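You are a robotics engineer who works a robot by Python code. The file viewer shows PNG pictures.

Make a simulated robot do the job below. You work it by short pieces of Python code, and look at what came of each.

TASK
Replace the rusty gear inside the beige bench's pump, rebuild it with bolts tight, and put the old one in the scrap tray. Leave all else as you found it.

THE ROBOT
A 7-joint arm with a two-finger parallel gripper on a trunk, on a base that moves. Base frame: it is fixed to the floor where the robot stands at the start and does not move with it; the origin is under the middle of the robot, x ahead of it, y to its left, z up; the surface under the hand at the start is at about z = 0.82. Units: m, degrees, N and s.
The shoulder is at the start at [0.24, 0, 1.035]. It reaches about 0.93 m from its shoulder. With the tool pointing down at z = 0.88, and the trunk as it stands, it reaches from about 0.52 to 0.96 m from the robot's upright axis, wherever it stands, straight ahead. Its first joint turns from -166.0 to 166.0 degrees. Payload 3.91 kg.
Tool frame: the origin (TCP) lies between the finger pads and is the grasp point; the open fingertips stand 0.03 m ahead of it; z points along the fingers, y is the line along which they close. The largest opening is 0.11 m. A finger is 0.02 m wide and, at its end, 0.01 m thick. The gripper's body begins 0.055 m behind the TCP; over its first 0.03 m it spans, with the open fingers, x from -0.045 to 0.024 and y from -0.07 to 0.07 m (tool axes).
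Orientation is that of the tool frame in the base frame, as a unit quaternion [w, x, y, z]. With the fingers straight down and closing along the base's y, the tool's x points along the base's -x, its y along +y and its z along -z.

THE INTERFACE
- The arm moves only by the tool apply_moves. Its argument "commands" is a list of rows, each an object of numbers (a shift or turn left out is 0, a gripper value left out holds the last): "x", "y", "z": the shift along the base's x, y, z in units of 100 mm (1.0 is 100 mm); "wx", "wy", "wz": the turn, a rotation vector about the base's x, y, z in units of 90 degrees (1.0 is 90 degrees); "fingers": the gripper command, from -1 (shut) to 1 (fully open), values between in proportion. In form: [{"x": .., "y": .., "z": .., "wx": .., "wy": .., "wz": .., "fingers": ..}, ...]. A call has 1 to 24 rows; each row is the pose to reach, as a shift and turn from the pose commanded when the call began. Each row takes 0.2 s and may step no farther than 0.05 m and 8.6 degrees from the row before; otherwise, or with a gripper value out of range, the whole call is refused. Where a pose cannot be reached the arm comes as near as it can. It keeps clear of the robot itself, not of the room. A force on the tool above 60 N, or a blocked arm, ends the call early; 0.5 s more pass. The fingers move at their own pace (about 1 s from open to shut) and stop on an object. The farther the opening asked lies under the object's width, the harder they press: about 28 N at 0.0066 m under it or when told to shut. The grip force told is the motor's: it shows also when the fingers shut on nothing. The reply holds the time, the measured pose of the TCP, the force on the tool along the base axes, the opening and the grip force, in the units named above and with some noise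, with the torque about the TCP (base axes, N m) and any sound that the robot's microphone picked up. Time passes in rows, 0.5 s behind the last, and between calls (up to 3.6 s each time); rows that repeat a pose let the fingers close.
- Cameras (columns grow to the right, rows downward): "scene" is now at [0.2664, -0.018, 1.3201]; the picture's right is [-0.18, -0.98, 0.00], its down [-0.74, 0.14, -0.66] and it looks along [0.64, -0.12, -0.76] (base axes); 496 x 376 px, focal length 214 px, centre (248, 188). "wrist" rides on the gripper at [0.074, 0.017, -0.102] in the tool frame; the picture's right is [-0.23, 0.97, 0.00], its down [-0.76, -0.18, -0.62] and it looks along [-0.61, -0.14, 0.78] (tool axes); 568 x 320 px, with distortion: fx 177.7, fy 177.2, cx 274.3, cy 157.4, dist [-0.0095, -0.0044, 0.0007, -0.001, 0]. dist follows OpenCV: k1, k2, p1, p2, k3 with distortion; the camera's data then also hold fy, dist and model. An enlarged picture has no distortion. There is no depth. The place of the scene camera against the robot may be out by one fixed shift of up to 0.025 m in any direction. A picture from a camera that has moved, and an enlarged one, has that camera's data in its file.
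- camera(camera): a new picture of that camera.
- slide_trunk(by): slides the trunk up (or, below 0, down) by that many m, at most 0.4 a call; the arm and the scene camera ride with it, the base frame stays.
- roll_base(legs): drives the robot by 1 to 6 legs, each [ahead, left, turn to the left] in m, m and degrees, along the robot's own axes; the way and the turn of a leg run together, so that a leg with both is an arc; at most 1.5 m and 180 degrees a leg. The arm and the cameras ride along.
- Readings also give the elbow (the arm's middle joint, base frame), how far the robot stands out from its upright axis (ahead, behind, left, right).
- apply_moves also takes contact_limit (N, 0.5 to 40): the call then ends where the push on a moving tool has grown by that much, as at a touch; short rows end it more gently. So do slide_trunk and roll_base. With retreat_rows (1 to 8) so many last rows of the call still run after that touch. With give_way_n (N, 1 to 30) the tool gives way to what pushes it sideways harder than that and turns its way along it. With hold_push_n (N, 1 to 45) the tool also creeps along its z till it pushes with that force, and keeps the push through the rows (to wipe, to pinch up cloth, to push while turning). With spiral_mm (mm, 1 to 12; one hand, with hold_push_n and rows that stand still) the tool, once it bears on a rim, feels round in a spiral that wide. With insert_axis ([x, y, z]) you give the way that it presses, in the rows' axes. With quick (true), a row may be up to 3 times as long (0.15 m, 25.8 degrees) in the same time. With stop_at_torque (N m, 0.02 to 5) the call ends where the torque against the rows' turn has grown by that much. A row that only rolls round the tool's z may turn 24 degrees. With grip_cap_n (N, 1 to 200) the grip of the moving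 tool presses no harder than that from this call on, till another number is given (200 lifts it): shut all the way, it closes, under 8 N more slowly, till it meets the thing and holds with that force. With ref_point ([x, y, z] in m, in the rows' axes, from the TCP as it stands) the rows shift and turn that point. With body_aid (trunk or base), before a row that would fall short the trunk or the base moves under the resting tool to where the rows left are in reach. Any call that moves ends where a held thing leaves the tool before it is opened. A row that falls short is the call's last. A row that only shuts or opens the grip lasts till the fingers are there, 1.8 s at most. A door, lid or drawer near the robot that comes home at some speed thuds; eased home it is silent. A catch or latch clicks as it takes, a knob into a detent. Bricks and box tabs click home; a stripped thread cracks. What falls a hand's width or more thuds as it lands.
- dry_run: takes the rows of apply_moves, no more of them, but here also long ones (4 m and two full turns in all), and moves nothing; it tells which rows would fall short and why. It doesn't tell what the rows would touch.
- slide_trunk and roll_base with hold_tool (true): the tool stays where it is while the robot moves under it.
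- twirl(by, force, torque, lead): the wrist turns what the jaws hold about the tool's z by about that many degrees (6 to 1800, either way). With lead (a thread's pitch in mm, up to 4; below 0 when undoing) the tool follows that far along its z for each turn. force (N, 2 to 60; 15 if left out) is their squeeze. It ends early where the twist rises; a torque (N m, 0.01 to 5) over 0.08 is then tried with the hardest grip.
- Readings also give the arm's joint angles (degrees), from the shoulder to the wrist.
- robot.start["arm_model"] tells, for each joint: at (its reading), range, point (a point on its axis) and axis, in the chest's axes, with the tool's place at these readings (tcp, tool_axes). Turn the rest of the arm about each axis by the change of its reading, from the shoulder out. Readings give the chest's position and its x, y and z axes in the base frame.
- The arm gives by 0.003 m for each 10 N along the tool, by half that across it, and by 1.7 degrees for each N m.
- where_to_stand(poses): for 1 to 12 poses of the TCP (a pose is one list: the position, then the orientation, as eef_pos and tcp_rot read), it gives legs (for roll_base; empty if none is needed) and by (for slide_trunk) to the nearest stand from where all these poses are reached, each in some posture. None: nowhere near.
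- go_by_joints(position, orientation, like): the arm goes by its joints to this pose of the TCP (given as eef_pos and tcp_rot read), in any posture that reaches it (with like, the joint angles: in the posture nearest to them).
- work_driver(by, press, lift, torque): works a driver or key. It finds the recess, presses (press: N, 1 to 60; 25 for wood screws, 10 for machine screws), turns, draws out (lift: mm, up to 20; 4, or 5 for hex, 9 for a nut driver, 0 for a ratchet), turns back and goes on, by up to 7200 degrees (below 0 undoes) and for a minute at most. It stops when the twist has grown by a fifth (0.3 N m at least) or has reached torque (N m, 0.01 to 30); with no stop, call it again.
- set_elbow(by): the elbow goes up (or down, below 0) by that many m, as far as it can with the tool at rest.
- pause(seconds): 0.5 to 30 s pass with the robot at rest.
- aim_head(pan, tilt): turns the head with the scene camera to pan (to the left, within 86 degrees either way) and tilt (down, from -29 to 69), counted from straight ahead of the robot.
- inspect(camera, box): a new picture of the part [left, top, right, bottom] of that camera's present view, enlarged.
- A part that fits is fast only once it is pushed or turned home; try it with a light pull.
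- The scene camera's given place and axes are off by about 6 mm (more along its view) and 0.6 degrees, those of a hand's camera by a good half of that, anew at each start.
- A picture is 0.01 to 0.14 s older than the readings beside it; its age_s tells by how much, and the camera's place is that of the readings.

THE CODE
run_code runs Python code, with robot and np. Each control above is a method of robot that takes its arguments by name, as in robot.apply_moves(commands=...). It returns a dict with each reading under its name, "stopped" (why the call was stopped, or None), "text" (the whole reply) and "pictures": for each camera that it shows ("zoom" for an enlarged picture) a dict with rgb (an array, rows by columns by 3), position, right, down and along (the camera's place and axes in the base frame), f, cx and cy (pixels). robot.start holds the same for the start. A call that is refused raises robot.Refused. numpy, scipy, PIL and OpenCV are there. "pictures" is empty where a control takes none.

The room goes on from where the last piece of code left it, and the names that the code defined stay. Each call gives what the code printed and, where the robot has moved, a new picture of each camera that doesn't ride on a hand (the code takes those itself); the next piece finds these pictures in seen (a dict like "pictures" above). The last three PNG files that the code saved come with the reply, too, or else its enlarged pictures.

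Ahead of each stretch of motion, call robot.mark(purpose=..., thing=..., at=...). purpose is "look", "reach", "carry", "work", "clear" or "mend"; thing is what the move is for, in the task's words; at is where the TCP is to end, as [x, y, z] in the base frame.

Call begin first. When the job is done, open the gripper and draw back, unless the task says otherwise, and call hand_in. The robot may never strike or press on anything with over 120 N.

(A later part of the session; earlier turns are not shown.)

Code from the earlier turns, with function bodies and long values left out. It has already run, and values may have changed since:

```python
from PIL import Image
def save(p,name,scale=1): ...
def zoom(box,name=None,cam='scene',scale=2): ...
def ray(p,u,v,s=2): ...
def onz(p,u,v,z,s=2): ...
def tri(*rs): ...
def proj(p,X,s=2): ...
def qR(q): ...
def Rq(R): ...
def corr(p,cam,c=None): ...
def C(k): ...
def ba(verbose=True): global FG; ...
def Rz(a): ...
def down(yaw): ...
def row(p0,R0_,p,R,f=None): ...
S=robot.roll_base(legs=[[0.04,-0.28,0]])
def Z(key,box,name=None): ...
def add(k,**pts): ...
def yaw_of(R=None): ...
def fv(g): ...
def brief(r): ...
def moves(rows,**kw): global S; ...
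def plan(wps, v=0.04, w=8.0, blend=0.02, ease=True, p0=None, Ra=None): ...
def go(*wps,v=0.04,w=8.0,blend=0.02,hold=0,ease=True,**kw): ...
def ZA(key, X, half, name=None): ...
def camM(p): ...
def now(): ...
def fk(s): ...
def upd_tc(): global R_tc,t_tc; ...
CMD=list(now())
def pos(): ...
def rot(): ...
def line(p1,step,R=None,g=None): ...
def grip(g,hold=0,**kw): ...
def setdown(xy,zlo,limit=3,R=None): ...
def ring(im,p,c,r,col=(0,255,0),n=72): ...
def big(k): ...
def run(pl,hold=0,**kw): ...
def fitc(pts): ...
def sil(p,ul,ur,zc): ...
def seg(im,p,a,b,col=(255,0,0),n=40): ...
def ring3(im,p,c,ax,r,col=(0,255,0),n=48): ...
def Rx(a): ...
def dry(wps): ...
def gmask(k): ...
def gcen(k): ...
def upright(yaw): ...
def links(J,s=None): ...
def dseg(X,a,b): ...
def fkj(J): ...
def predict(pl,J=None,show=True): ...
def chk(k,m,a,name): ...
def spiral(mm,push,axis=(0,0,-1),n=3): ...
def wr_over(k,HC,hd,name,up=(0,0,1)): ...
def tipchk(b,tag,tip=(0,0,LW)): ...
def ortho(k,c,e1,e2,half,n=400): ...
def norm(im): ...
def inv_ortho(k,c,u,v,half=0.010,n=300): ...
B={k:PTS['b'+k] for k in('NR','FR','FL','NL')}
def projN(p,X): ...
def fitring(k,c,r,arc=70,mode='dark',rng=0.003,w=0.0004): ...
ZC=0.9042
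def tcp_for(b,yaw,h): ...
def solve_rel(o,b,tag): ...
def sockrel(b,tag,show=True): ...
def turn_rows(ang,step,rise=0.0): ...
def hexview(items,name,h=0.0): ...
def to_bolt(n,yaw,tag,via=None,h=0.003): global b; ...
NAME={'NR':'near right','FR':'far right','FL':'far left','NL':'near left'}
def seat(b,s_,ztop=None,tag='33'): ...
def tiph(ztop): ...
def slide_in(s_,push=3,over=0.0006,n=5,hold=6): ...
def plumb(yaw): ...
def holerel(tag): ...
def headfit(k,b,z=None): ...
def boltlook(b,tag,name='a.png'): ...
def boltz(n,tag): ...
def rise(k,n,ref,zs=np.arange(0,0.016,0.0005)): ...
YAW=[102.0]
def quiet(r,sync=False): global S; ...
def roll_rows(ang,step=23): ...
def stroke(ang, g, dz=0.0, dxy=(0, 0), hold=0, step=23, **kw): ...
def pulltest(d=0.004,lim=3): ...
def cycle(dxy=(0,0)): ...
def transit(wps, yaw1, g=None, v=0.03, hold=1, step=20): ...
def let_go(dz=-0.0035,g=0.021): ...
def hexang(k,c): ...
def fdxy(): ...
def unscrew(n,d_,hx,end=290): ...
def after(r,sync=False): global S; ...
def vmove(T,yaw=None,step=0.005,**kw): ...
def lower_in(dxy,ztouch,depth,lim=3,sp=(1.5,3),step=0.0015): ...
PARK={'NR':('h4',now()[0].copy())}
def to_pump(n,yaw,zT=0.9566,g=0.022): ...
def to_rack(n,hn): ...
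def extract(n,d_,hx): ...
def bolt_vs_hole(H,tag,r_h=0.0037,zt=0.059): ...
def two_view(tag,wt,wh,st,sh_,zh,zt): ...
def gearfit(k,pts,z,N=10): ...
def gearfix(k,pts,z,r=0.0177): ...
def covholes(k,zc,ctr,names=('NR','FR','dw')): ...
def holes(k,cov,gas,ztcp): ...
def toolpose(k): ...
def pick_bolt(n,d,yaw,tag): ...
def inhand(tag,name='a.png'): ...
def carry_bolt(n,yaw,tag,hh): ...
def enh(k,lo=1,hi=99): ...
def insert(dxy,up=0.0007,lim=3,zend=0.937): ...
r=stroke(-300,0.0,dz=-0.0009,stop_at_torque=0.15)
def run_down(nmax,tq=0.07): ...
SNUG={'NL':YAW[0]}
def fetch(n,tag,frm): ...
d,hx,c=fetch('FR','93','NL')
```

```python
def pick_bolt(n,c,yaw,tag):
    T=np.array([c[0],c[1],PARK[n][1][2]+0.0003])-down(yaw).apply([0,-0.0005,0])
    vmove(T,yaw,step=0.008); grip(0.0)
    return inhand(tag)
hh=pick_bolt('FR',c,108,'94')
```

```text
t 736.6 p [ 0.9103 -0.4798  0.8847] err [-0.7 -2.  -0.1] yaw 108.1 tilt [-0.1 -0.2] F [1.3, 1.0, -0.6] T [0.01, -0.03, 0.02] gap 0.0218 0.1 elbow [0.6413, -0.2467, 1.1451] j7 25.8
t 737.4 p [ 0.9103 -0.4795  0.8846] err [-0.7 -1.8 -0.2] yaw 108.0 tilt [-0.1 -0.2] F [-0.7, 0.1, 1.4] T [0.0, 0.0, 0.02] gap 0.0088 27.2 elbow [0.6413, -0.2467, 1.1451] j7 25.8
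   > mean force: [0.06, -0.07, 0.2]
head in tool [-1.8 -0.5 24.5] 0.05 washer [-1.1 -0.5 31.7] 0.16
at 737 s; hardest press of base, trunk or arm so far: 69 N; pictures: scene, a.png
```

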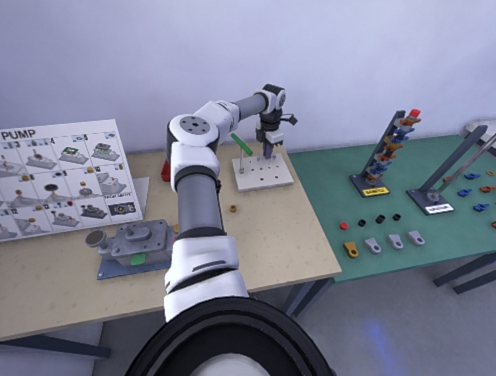

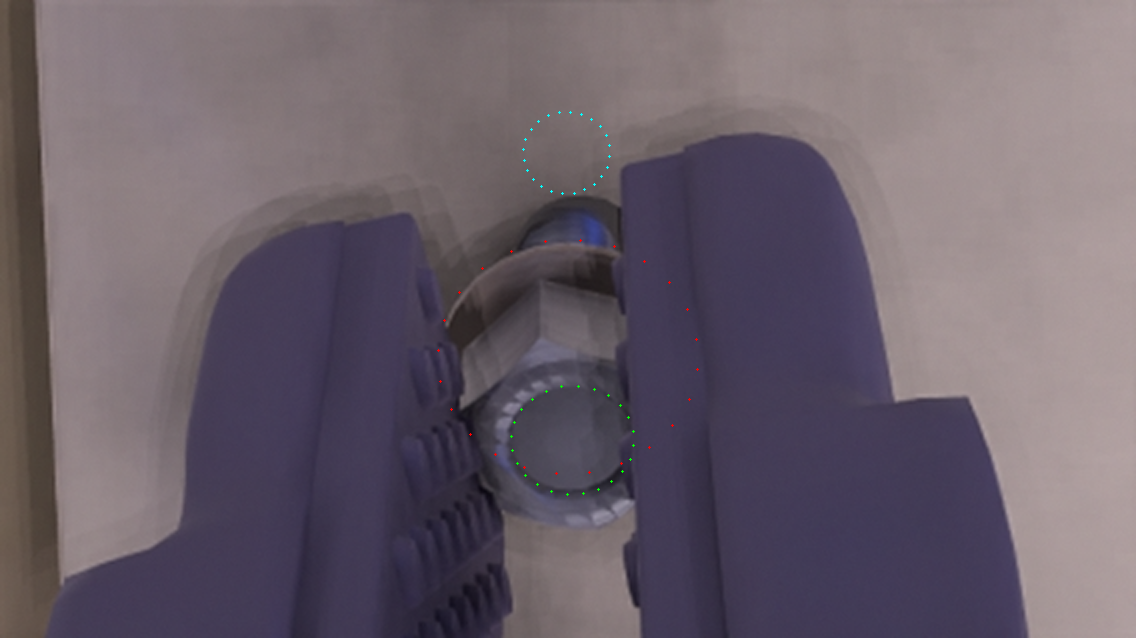

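```python
def carry_bolt(n,yaw,tag,hh,zh=0.9685):
    b=B[n]; off=down(yaw).apply([hh[0],hh[1],0]); T=np.array([b[0]-off[0],b[1]-off[1],zh])
    robot.mark(purpose='carry',thing='%s cover bolt: into its hole'%NAME[n],at=[T[0],T[1],0.9416])
    up=pos()+[0,0,0.026]
    run(plan([(up,)],v=0.012,ease=False))
    wps=[up+[0,0,0.045],[0.80,-0.49,0.99],[0.66,-0.25,1.01]]+([[b[0],-0.10,1.03],T+[0,0,0.055]] if n[1]=='L' else [T+[0,0,0.04]])+[T]
    transit(wps,yaw,g=None,v=0.045)
    return tipview(n,tag,hh)
def tipview(n,tag,hh):
    p,R=now(); tp=p+R.apply([hh[0],hh[1],0.059]); H=np.array([B[n][0],B[n][1],ZC])
    ZA('w'+tag,tp,18); ZA('s'+tag,H+[0,0,0.003],12)
    hc,s=fitring('s'+tag,H,0.0036,180,mode='hole',rng=0.003,w=0.00025)
    for k,nm in(('w'+tag,'a.png'),('s'+tag,'b.png')):
        im=enh(k); ring(im,C(k),tp,0.0026,(0,255,255),24); ring(im,C(k),hc,0.0036,(255,0,0),24); Image.fromarray(im).save(nm); print(k,'tip px',np.round(proj(C(k),tp)),'hole px',np.round(proj(C(k),hc)))
    print('hole',hc,'%.2f'%s,'tip',tp,'rel',((tp-hc)*1e3).round(1)); return tp-hc
rel=carry_bolt('FR',282,'95',hh)
```

```text
t 738.4 p [ 0.9121 -0.4781  0.911 ] err [ 1.1 -0.4  0.2] yaw 108.0 tilt [-0.1 -0.2] F [0.9, 0.0, 0.3] T [0.02, -0.04, -0.01] gap 0.0088 28.2 elbow [0.6396, -0.2429, 1.1591] j7 25.9
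pred J [ -84.  123.  102.  125.   67.   63. -134.] min shaft 0.227 sheet 0.229 elbow z 1.179
t 741.8 err [ 1.3 -1.1  0.4] z 0.9689 yaw -78.0 F [0.1, 0.4, 0.6] Tz 0.02 gap 0.0088 elb 1.2206 j7 -139.0 []
w95 tip px [565. 318.] hole px [532. 223.]
s95 tip px [500. 340.] hole px [501. 393.]
hole [ 0.6422 -0.1192  0.9042] 0.21 tip [ 0.6435 -0.1206  0.9099] rel [ 1.3 -1.5  5.7]
at 742 s; hardest press of base, trunk or arm so far: 69 N; pictures: scene, a.png, b.png
```

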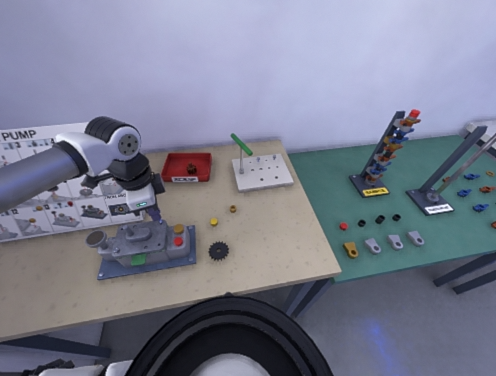

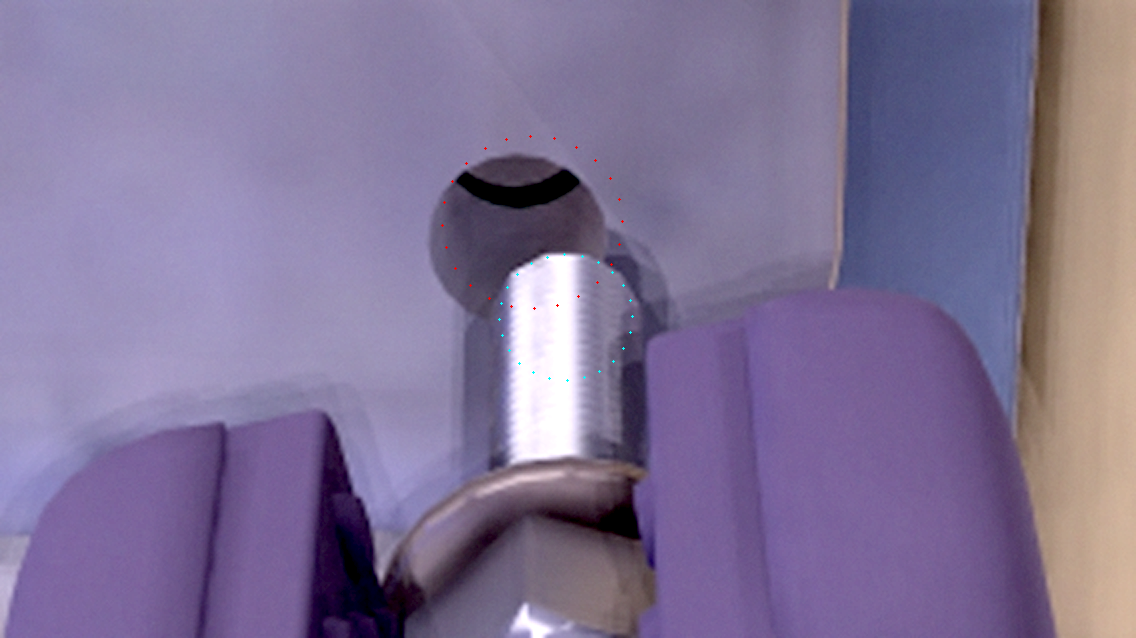

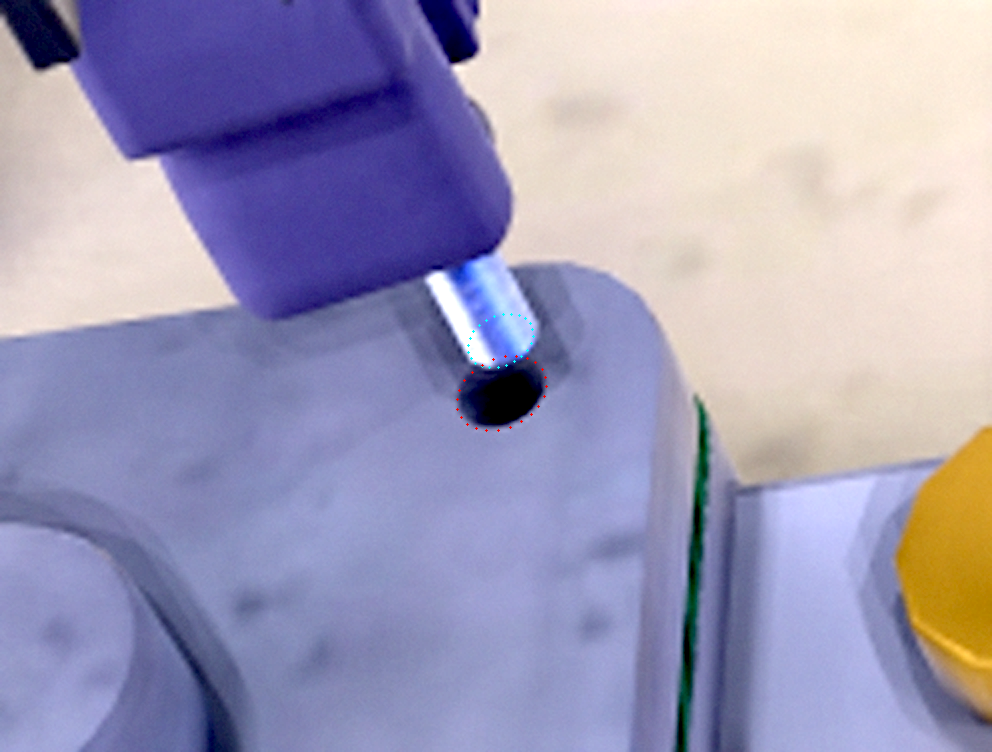

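```python
s=two_view('95',(565,318),(518,240),(503,341),(502,393),ZC,0.9099)
e=(now()[0]-pos())[:2]; dxy=-s[:2]+0.6*e; print(dxy)
def insert(dxy,up=-0.001,lim=3,zend=0.937):
    p0=pos()+[dxy[0],dxy[1],up]; n=int(np.ceil((p0[2]-zend)/0.0015))
    run([(p0,rot(),None)]+[(p0+[0,0,-0.0015*i],rot(),None) for i in range(1,min(n,23)+1)],contact_limit=lim)
    return now()[0][2]
z=insert(dxy)
if z>0.958: rel=tipview('FR','96',hh)
```

```text
rel,dz [ 1.85 -1.26 -0.97] resid [0.06]
[-0.0011  0.0006]
t 746.2 p [ 0.6416 -0.1172  0.942 ] err [ 0.2 -0.3 -0. ] yaw -78.1 tilt [-0.1 -0.1] F [0.0, 1.1, -0.4] T [0.0, 0.03, 0.01] gap 0.0088 27.8 elbow [0.3382, 0.0707, 1.2114] j7 -139.5
   > stopped in row 20: the force on the tool changed by as much as was asked; the commanded pose now lies on the r
at 746 s; hardest press of base, trunk or arm so far: 69 N; pictures: scene
```

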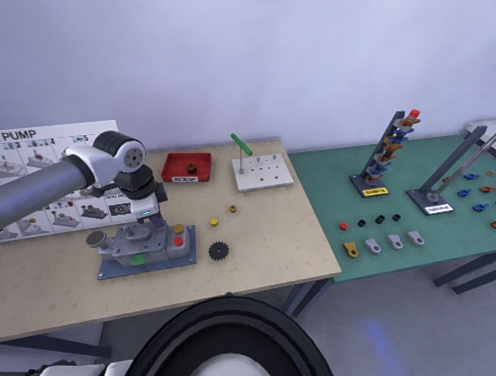

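```python
def stroke_about(ang,offt,dz,**kw):
    off=rot().apply([offt[0],offt[1],0]); rows=[dict(z=float(dz*10))]
    for a in roll_rows(ang,22):
        sh=off-Rz(a).apply(off)+[0,0,dz]; rows.append(dict(x=float(sh[0]*10),y=float(sh[1]*10),z=float(sh[2]*10),wz=float(a/90)))
    r=robot.apply_moves(commands=rows,quick=True,**kw)
    if r['stopped']:
        y=yaw_of(now()[1]); YAW[0]=y+360*round((YAW[0]+ang/2-y)/360); return quiet(r,sync=True)
    YAW[0]+=ang; CMD[:]=[pos()+sh,Rz(ang)*rot()]; return quiet(r)
def run_down(nmax,tq=0.1,first=None):
    tot=0
    for i in range(nmax):
        dxy=np.array(fdxy())
        if i==0 and first is not None: dxy=rot().apply([first[0],first[1],0])[:2]
        stroke(300,0.020,dxy=tuple(dxy))
        y0=YAW[0]; r=stroke(-300,0.0,dz=-0.0009 if pos()[2]>0.9376 else 0.0,stop_at_torque=tq); tot+=y0-YAW[0]
        if r['stopped']: print(r['stopped']); break
    print('turned',tot); return tot
robot.mark(purpose='work',thing='far-right cover bolt: screw in by hand',at=[0.6423,-0.1193,0.9376])
r=stroke_about(-300,(-0.0019,0),-0.001,stop_at_torque=0.15)
hh2=inhand('97')
```

```text
t 749.9 err [-0.4 -0.4 -0.1] z 0.9409 yaw -18.2 F [-2.1, 1.6, 1.2] Tz 0.02 gap 0.0088 elb 1.1389 j7 158.9 []
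head in tool [-1.7 -0.7 24.5] 0.11 washer [-1.1 -0.7 31.7] 0.19
at 750 s; hardest press of base, trunk or arm so far: 69 N; pictures: scene, a.png
```

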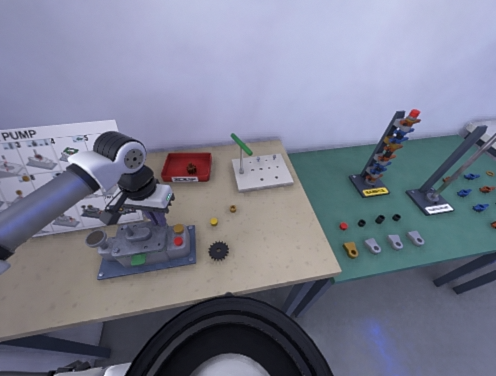

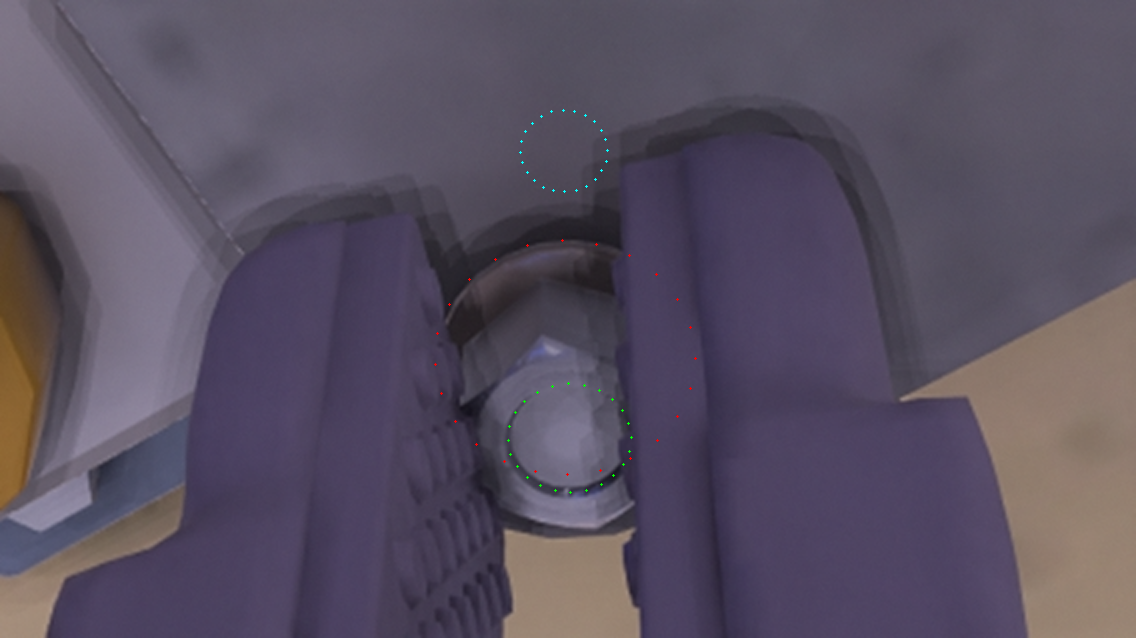

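```python
tot=run_down(4,0.1,first=(-0.0019,0))
hh2=inhand('98'); print(S['ft_torque'])
```

```text
t 754.0 err [ 2.3  0.5 -1.5] z 0.9395 yaw -77.9 F [-0.3, 1.1, -0.6] Tz 0.03 gap 0.0198 elb 1.2089 j7 -140.0 []
t 758.2 err [ 0.1  0.2 -0.2] z 0.9399 yaw -18.2 F [-3.8, 0.9, 0.7] Tz 0.02 gap 0.0089 elb 1.1444 j7 158.8 []
t 762.2 err [ 1.5 -0.8  0.1] z 0.9402 yaw -77.8 F [0.2, 0.4, 0.4] Tz 0.0 gap 0.0199 elb 1.2066 j7 -140.4 []
t 766.3 err [ 0.7 -0.7 -1.4] z 0.9378 yaw -18.2 F [0.5, 0.2, -0.8] Tz -0.05 gap 0.0088 elb 1.1402 j7 158.8 []
t 770.2 err [ 1.2 -1.  -0.6] z 0.9386 yaw -78.0 F [-0.2, 0.2, -0.6] Tz 0.0 gap 0.0199 elb 1.2061 j7 -140.3 []
t 774.4 err [ 0.3  1.2 -0. ] z 0.9383 yaw -18.3 F [-2.7, -0.9, 0.4] Tz 0.04 gap 0.009 elb 1.1391 j7 158.8 []
t 778.4 err [ 1.4 -0.3 -1.5] z 0.9368 yaw -77.6 F [-0.1, 0.1, 0.2] Tz 0.0 gap 0.0201 elb 1.2017 j7 -140.7 []
t 782.2 err [0. 0. 0.] z 0.9360 yaw 38.5 F [-0.5, -0.4, 0.0] Tz -0.12 gap 0.009 elb 1.1469 j7 102.1 ['stopped in row 15: the torque grew by the amount asked; the ']
stopped in row 15: the torque grew by the amount asked; the commanded pose is now the measured one
turned 1143.515405745797
head in tool [-0.1 -0.7 24.5] 0.11 washer [ 0.2 -1.  31.7] 0.19
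[0.01, -0.04, -0.12]
at 782 s; hardest press of base, trunk or arm so far: 69 N; pictures: scene, a.png
```

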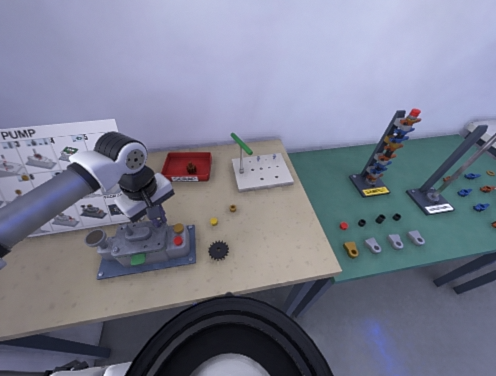

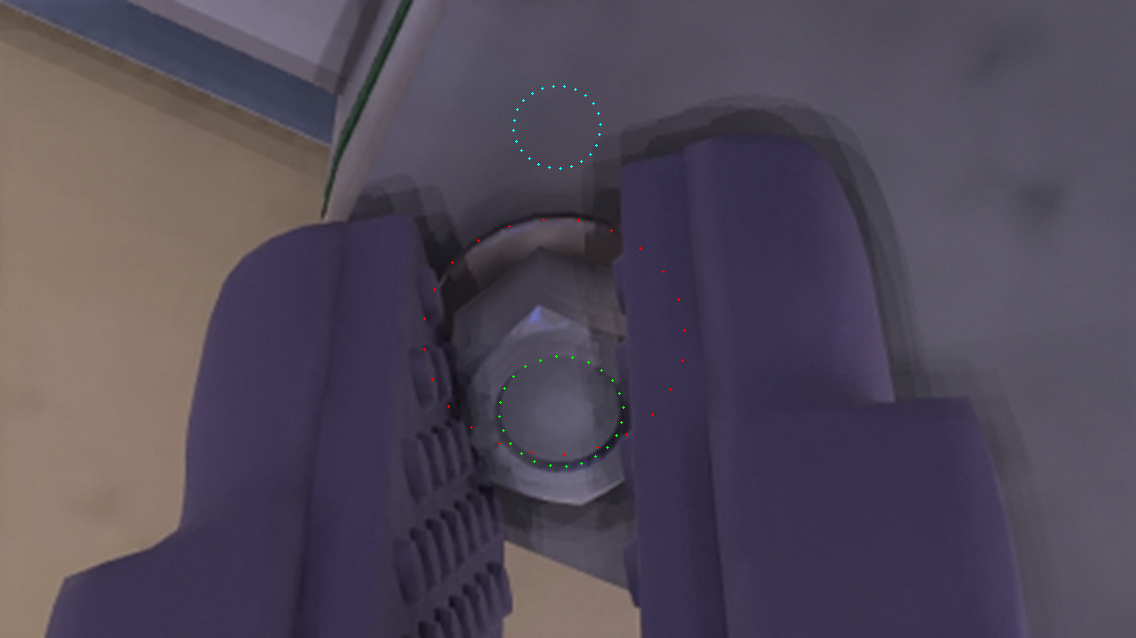

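```python
SNUG['FR']=YAW[0]
d,hx,c=fetch('NR','99','FR')
ZA('s99',B['FR'],12,'b.png')
```

```text
t 783.0 p [ 0.6404 -0.1181  0.936 ] err [ 0.1 -0.   0. ] yaw 38.5 tilt [ 0.3 -0. ] F [-0.5, 0.4, -0.4] T [0.0, 0.01, -0.02] gap 0.0209 0.0 elbow [0.337, 0.0836, 1.1469] j7 102.0
   > mean force: [0.11, 0.16, 0.36]
t 783.8 p [ 0.642  -0.1181  0.9507] err [ 1.6 -0.   0.7] yaw 38.6 tilt [0.3 0. ] F [-0.1, 0.2, -0.1] T [0.02, -0.01, -0.01] gap 0.0209 0.0 elbow [0.3409, 0.0834, 1.1555] j7 102.1
pred J [ -6.  92. 101.  54.  82.  83.  23.] min shaft 0.224 sheet 0.233 elbow z 1.145
t 787.3 err [ 2.7 -0.8  1.2] z 0.9008 yaw 109.9 F [0.1, -0.9, 0.2] Tz 0.03 gap 0.022 elb 1.142 j7 23.3 []
head [ 0.9107 -0.5099  0.8591] 0.14 hand axis - head (mm) [ 2.7 -0.8]
hex 47.0
at 787 s; hardest press of base, trunk or arm so far: 69 N; pictures: scene, a.png, b.png
```

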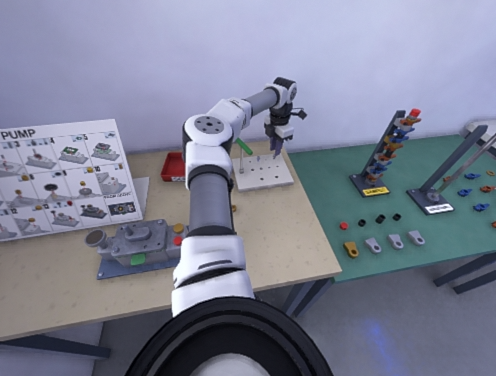

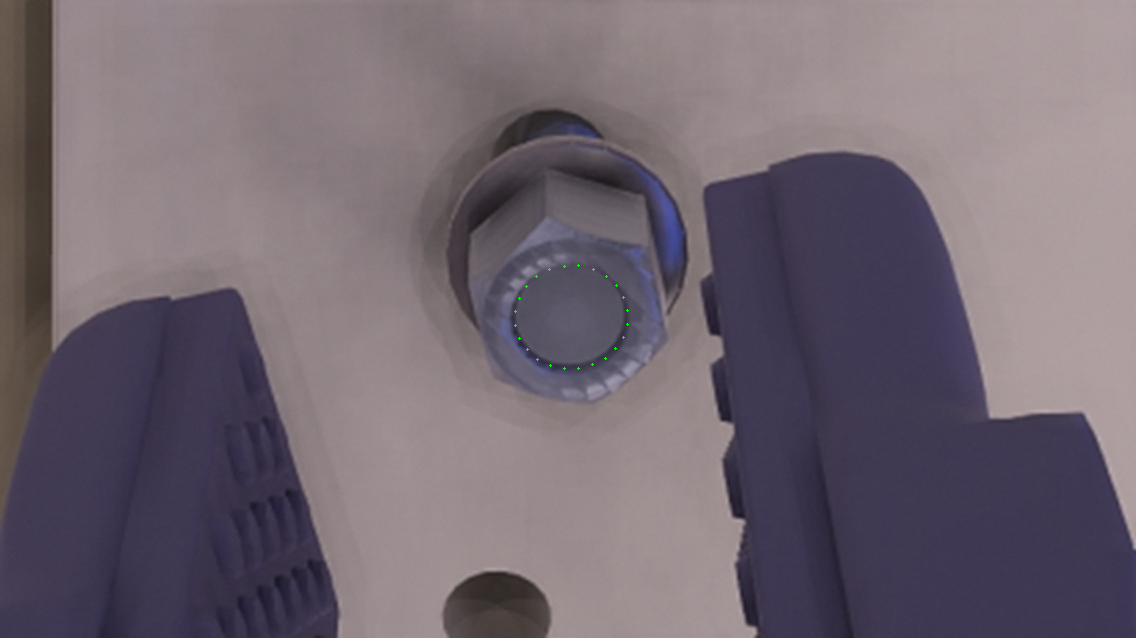

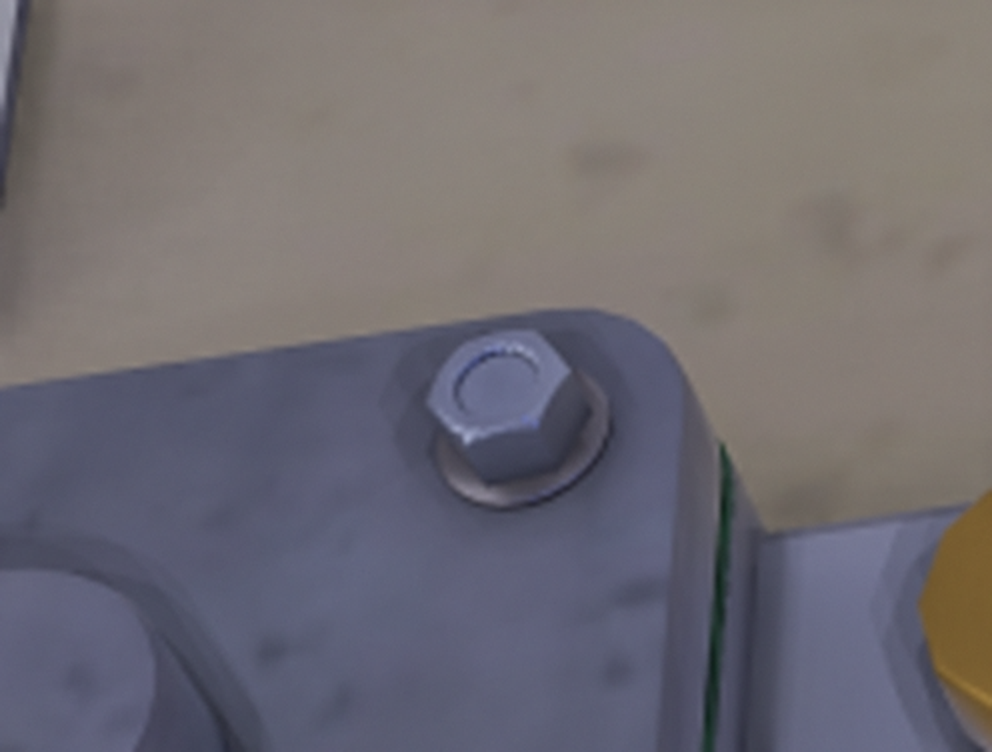

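```python
def pick_bolt(n,c,yaw,tag,k=0.7):
    e=now()[0]-pos()
    T=np.array([c[0],c[1],PARK[n][1][2]+0.0003])-down(yaw).apply([0,-0.0005,0])-k*e
    vmove(T,yaw,step=0.008); grip(0.0)
    return inhand(tag)
hh=pick_bolt('NR',c,108,'100')
assert 0.008<S['finger_gap']<0.0098
rel=carry_bolt('NR',282,'101',hh)
```

```text
t 788.2 p [ 0.9098 -0.5108  0.8837] err [ 1.5 -1.4  0.6] yaw 108.2 tilt [0.2 0.1] F [0.3, -1.1, 0.7] T [0.0, -0.02, -0.01] gap 0.022 0.0 elbow [0.6408, -0.271, 1.1346] j7 24.2
t 788.9 p [ 0.9098 -0.5109  0.884 ] err [ 1.5 -1.5  0.9] yaw 108.2 tilt [0.2 0.1] F [0.6, -0.2, 0.7] T [0.02, 0.0, -0.01] gap 0.009 27.5 elbow [0.6417, -0.2714, 1.1327] j7 24.3
   > mean force: [0.23, 0.1, -0.06]
head in tool [-0.5 -0.6 24.5] 0.10 washer [ 0.3 -0.7 31.7] 0.16
t 790.0 p [ 0.909  -0.5109  0.9098] err [ 0.6 -1.4  0.7] yaw 108.1 tilt [0.2 0.1] F [0.5, -0.3, 0.0] T [0.01, 0.03, -0.05] gap 0.009 28.1 elbow [0.6402, -0.2715, 1.1464] j7 24.3
pred J [ -94.  124.   98.  135.   69.   62. -135.] min shaft 0.227 sheet 0.284 elbow z 1.166
t 793.8 err [ 1.  -1.   1.5] z 0.9700 yaw -77.8 F [0.2, 1.4, 0.0] Tz -0.01 gap 0.0089 elb 1.2429 j7 -139.3 []
w101 tip px [556. 325.] hole px [526. 228.]
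s101 tip px [508. 353.] hole px [519. 410.]
hole [ 0.5803 -0.1191  0.9042] 0.21 tip [ 0.5814 -0.1202  0.911 ] rel [ 1.2 -1.1  6.8]
at 794 s; hardest press of base, trunk or arm so far: 69 N; pictures: scene, a.png, b.png
```

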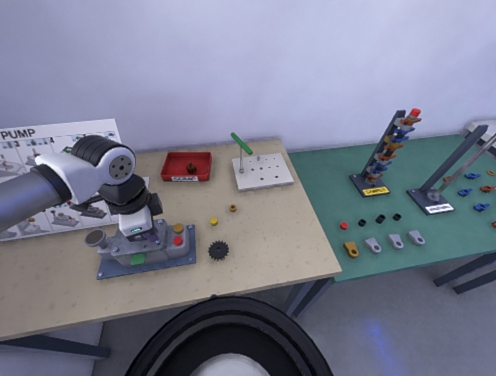

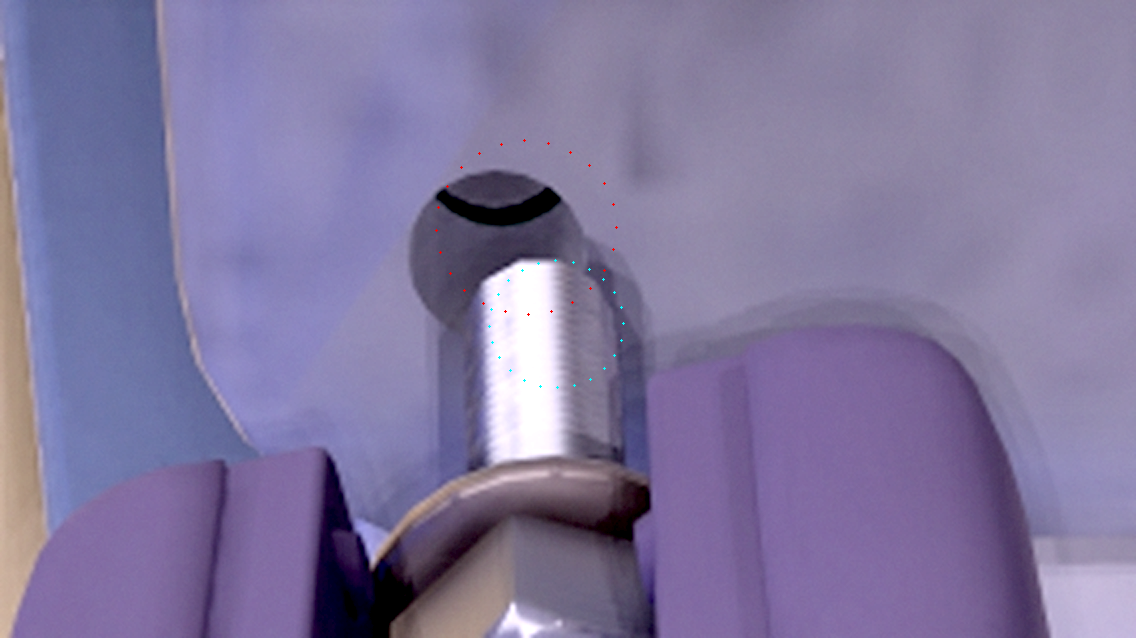

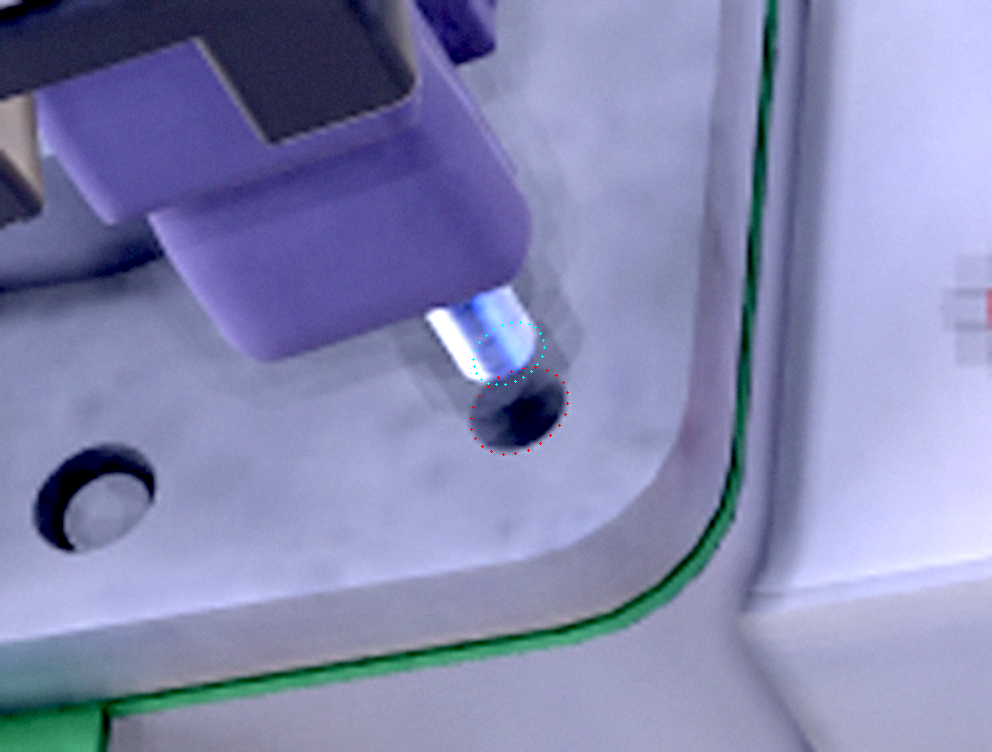

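```python
s=two_view('101',(538,323),(497,254),(501,351),(519,410),ZC,0.911)
e=(now()[0]-pos())[:2]; dxy=-s[:2]+0.6*e; print(dxy)
z=insert(dxy)
if z>0.958: rel=tipview('NR','102',hh)
```

```text
rel,dz [ 1.69 -0.3  -0.59] resid [0.11]
[-0.0011 -0.0003]
t 795.8 p [ 0.5826 -0.1185  0.9618] err [2.6 0.5 0. ] yaw -77.9 tilt [-0.1  0.2] F [-0.3, 0.9, 1.6] T [0.01, 0.01, -0.03] gap 0.0089 28.5 elbow [0.2816, 0.0718, 1.2417] j7 -139.7
   > stopped in row 7: the force on the tool changed by as much as was asked; the commanded pose now lies on the ro
w102 tip px [556. 325.] hole px [522. 342.]
s102 tip px [525. 399.] hole px [519. 406.]
hole [ 0.5806 -0.1191  0.9042] 0.09 tip [ 0.582  -0.119   0.9028] rel [ 1.3  0.1 -1.4]
at 796 s; hardest press of base, trunk or arm so far: 69 N; pictures: scene, a.png, b.png
```

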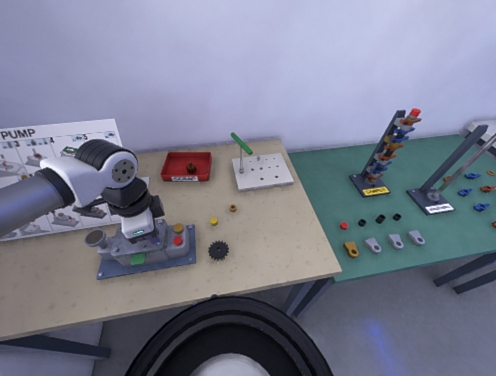

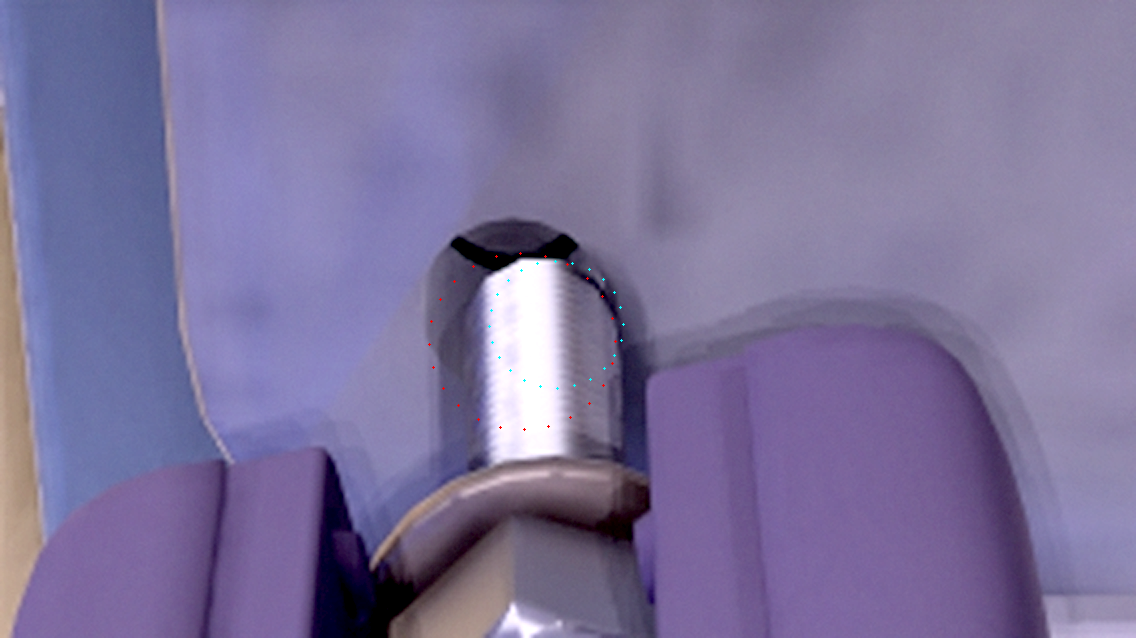

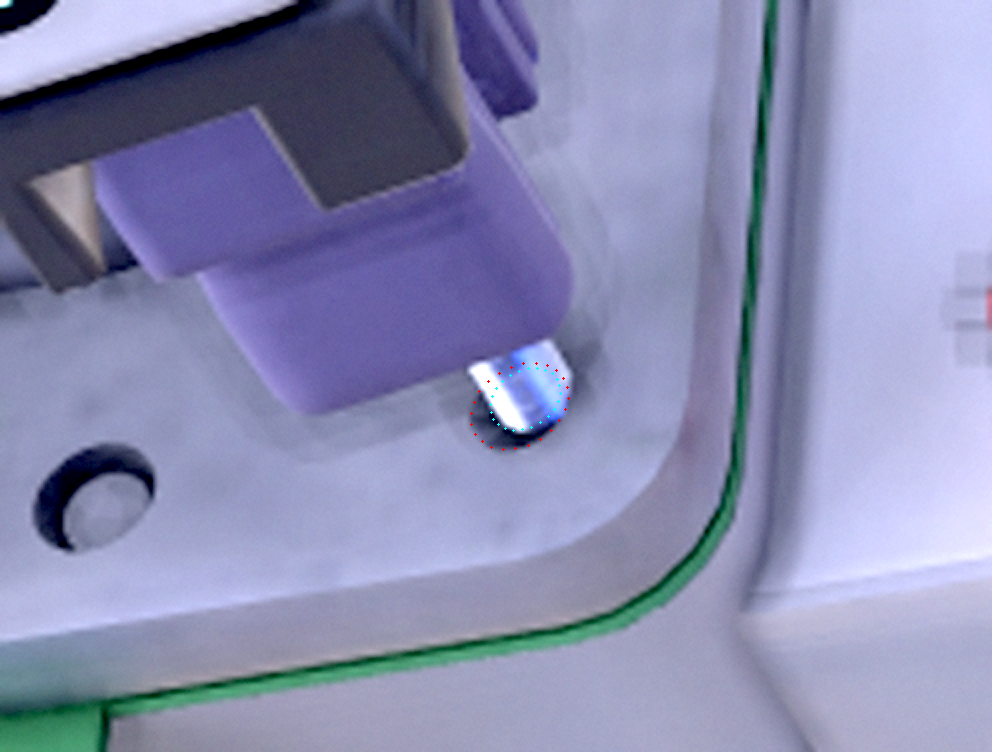

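```python
s=two_view('102',(541,323),(514,305),(534,401),(519,410),ZC,ZC)
z=insert((-0.0005,0.0008),up=0.0002)
if z>0.958:
    spiral(1.5,7); print(now()[0])
```

```text
rel,dz [ 0.95 -0.93 -0.55] resid [0.12]
t 799.6 p [ 0.5806 -0.1201  0.9406] err [ 1.1 -1.9  0. ] yaw -77.9 tilt [-0.2  0.1] F [-4.0, 1.7, 1.0] T [0.03, 0.06, -0.01] gap 0.0089 27.9 elbow [0.2846, 0.0704, 1.2302] j7 -140.6
   > stopped in row 17: the force on the tool changed by as much as was asked; the commanded pose now lies on the r
at 800 s; hardest press of base, trunk or arm so far: 69 N; pictures: scene
```

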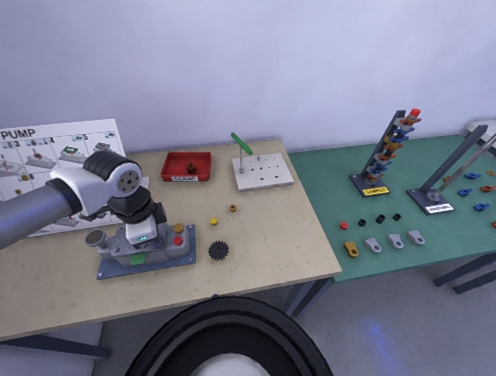

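```python
robot.mark(purpose='work',thing='near-right cover bolt: screw in by hand',at=[0.5806,-0.1193,0.9376])
r=stroke(-300,0.0,dz=-0.0008,dxy=(0.0,0.0003),stop_at_torque=0.15)
if not r['stopped']: tot=run_down(4,0.1)
hh2=inhand('103'); print(S['ft_torque'])
```

```text
t 803.2 err [ 0.4 -0.8 -0.4] z 0.9394 yaw -17.9 F [-1.0, 0.0, -1.6] Tz 0.01 gap 0.0089 elb 1.1395 j7 157.6 []
t 807.1 err [ 0.9 -1.4  1. ] z 0.9407 yaw -78.0 F [0.6, -0.4, 0.6] Tz 0.0 gap 0.0203 elb 1.2286 j7 -140.5 []
t 811.2 err [ 0.  -1.4 -0.1] z 0.9387 yaw -18.1 F [-3.1, -0.1, 1.1] Tz 0.01 gap 0.0093 elb 1.1362 j7 157.5 []
t 815.0 err [ 0.8 -1.   0.4] z 0.9392 yaw -77.7 F [0.0, -0.4, 0.5] Tz 0.03 gap 0.0201 elb 1.2268 j7 -140.6 []
t 819.1 err [ 0.6 -1.   0.2] z 0.9381 yaw -18.3 F [-3.2, 1.0, 0.3] Tz 0.03 gap 0.0091 elb 1.136 j7 157.7 []
t 823.0 err [ 1.7  0.  -0.1] z 0.9378 yaw -78.1 F [-0.6, -0.2, -0.1] Tz -0.05 gap 0.0199 elb 1.2202 j7 -140.5 []
t 827.0 err [1.6 0.1 0.4] z 0.9374 yaw -18.2 F [-4.0, 0.5, -0.7] Tz 0.01 gap 0.009 elb 1.1403 j7 157.8 []
t 831.1 err [ 2.3 -1.3  0.3] z 0.9373 yaw -77.9 F [0.4, -0.3, 0.3] Tz -0.02 gap 0.02 elb 1.223 j7 -140.7 []
t 834.8 err [0. 0. 0.] z 0.9369 yaw 30.4 F [0.0, -1.2, -0.7] Tz -0.07 gap 0.0089 elb 1.1503 j7 109.5 ['stopped in row 14: the torque grew by the amount asked; the ']
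stopped in row 14: the torque grew by the amount asked; the commanded pose is now the measured one
turned 1151.5551519278974
head in tool [-0.4 -0.7 24.5] 0.13 washer [-0.2 -0.9 31.7] 0.19
[0.0, 0.0, -0.07]
at 835 s; hardest press of base, trunk or arm so far: 69 N; pictures: scene, a.png
```

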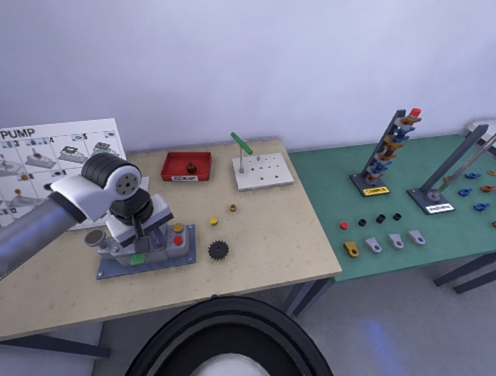

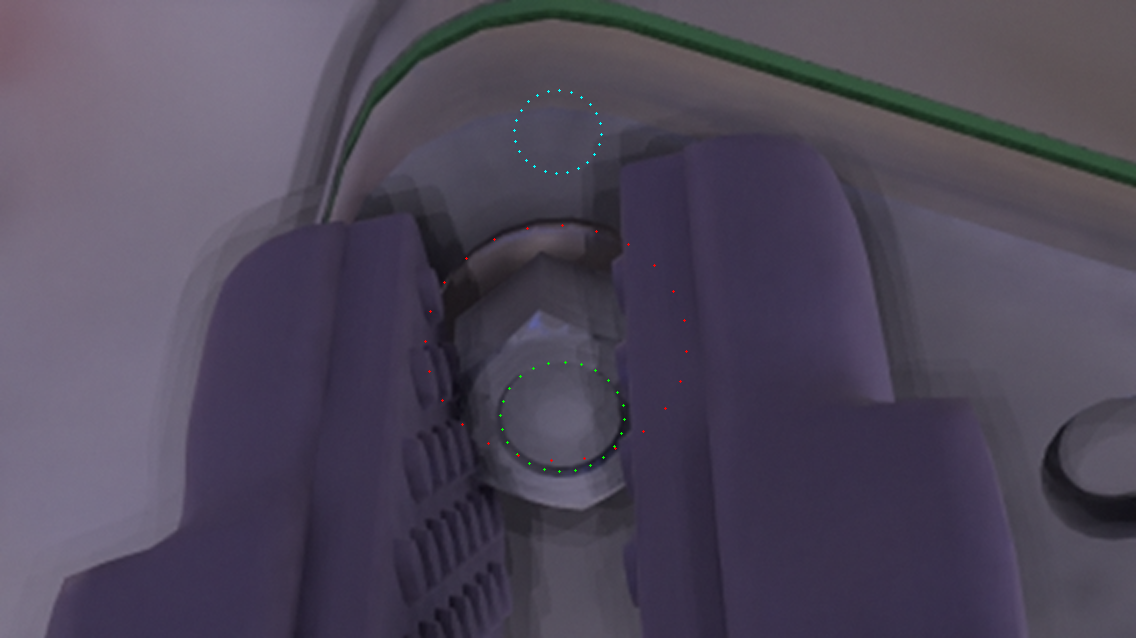

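```python
SNUG['NR']=YAW[0]
PARK['FL']=('h2',np.array([0.9102,-0.4450,0.8834]))
ZA('s104',np.array([0.91,-0.447,0.85]),12)
c0,s0=fitring('s104',np.array([0.9105,-0.446,0.859]),0.0031,180,rng=0.004,w=0.0003); print(c0,s0)
PARK['FL']=('h2',np.array([c0[0],c0[1],0.8834])) if s0>0.04 and np.linalg.norm(c0[:2]-[0.9105,-0.446])<0.003 else PARK['FL']
d,hx,c=fetch('FL','105','NR')
ZA('s105',B['NR'],12,'b.png')
```

```text
[ 0.9101 -0.4456  0.859 ] 0.00804614365444409
t 835.5 p [ 0.5788 -0.1177  0.9369] err [ 0.1  0.  -0. ] yaw 30.5 tilt [ 0.2 -0.5] F [0.1, -1.1, -0.2] T [-0.04, 0.0, -0.02] gap 0.021 0.1 elbow [0.2784, 0.0903, 1.1503] j7 109.5
   > mean force: [0.2, -0.39, -0.02]
t 836.3 p [ 0.5792 -0.119   0.9504] err [ 0.5 -1.3 -0.5] yaw 30.4 tilt [ 0.2 -0.4] F [-0.7, -0.4, -0.3] T [0.0, 0.03, 0.0] gap 0.021 0.0 elbow [0.278, 0.088, 1.1565] j7 109.7
pred J [-15.  94. 102.  62.  81.  81.  24.] min shaft 0.232 sheet 0.258 elbow z 1.153
t 839.9 err [ 0.2 -1.2 -0.6] z 0.8988 yaw 109.9 F [-0.8, -0.2, -0.3] Tz 0.01 gap 0.0219 elb 1.1495 j7 24.3 []
head [ 0.9094 -0.4446  0.8589] 0.15 hand axis - head (mm) [ 1.3 -1.5]
hex 48.0
at 840 s; hardest press of base, trunk or arm so far: 69 N; pictures: scene, a.png, b.png
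```

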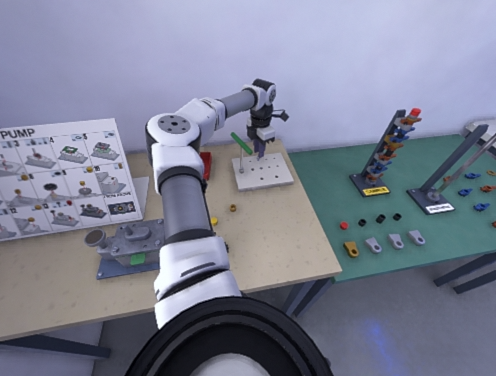

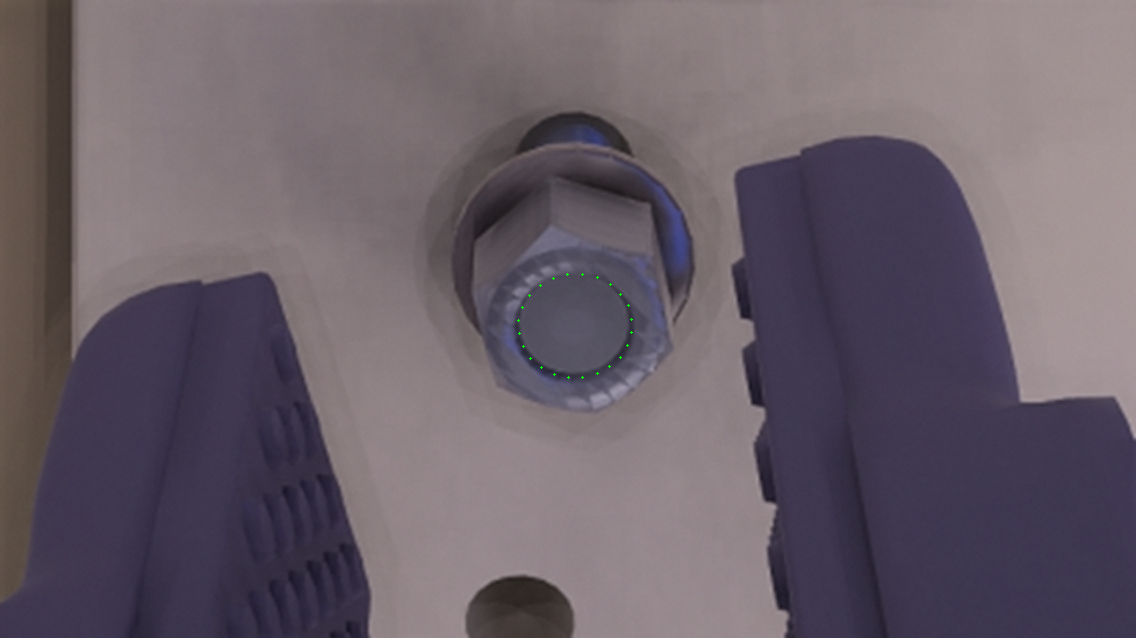

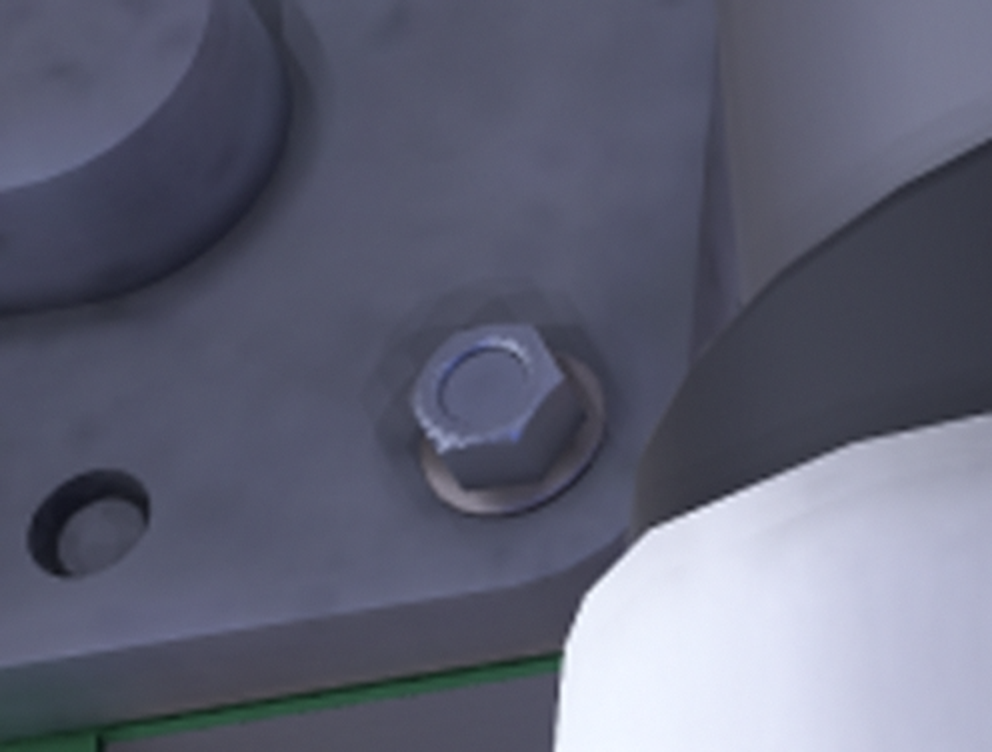

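```python
hh=pick_bolt('FL',c,108,'106')
assert 0.008<S['finger_gap']<0.0098
rel=carry_bolt('FL',290,'107',hh,zh=0.9675)
```

```text
t 840.6 p [ 0.9093 -0.4457  0.8838] err [ 0.5 -1.8 -0.3] yaw 108.1 tilt [-0.   0.1] F [-0.1, 0.4, -1.1] T [-0.02, -0.03, -0.01] gap 0.0219 0.0 elbow [0.637, -0.2162, 1.1417] j7 26.0
t 841.4 p [ 0.9093 -0.4456  0.8839] err [ 0.5 -1.7 -0.2] yaw 108.1 tilt [-0.   0.1] F [-1.3, 0.0, 0.6] T [-0.01, -0.01, 0.01] gap 0.0091 27.8 elbow [0.6374, -0.2111, 1.1417] j7 26.0
   > mean force: [-0.13, 0.0, -0.07]
head in tool [-0.2 -0.6 24.5] 0.09 washer [ 0.7 -0.7 31.7] 0.17
t 842.4 p [ 0.9091 -0.4453  0.9096] err [ 0.4 -1.3 -0.5] yaw 108.1 tilt [0.  0.1] F [0.1, 0.6, 0.0] T [0.04, 0.0, -0.05] gap 0.009 28.1 elbow [0.6359, -0.2136, 1.1538] j7 26.1
pred J [ -89.  122.  106.  116.   65.   64. -126.] min shaft 0.220 sheet 0.214 elbow z 1.177
t 846.6 err [-1.1  1.3  1.2] z 0.9687 yaw -70.0 F [0.1, 0.3, 0.2] Tz -0.01 gap 0.009 elb 1.2176 j7 -130.8 []
w107 tip px [578. 316.] hole px [594. 290.]
s107 tip px [470. 362.] hole px [517. 386.]
hole [ 0.6424 -0.0213  0.9042] 0.16 tip [ 0.6416 -0.0201  0.9097] rel [-0.8  1.2  5.5]
at 847 s; hardest press of base, trunk or arm so far: 69 N; pictures: scene, a.png, b.png
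```

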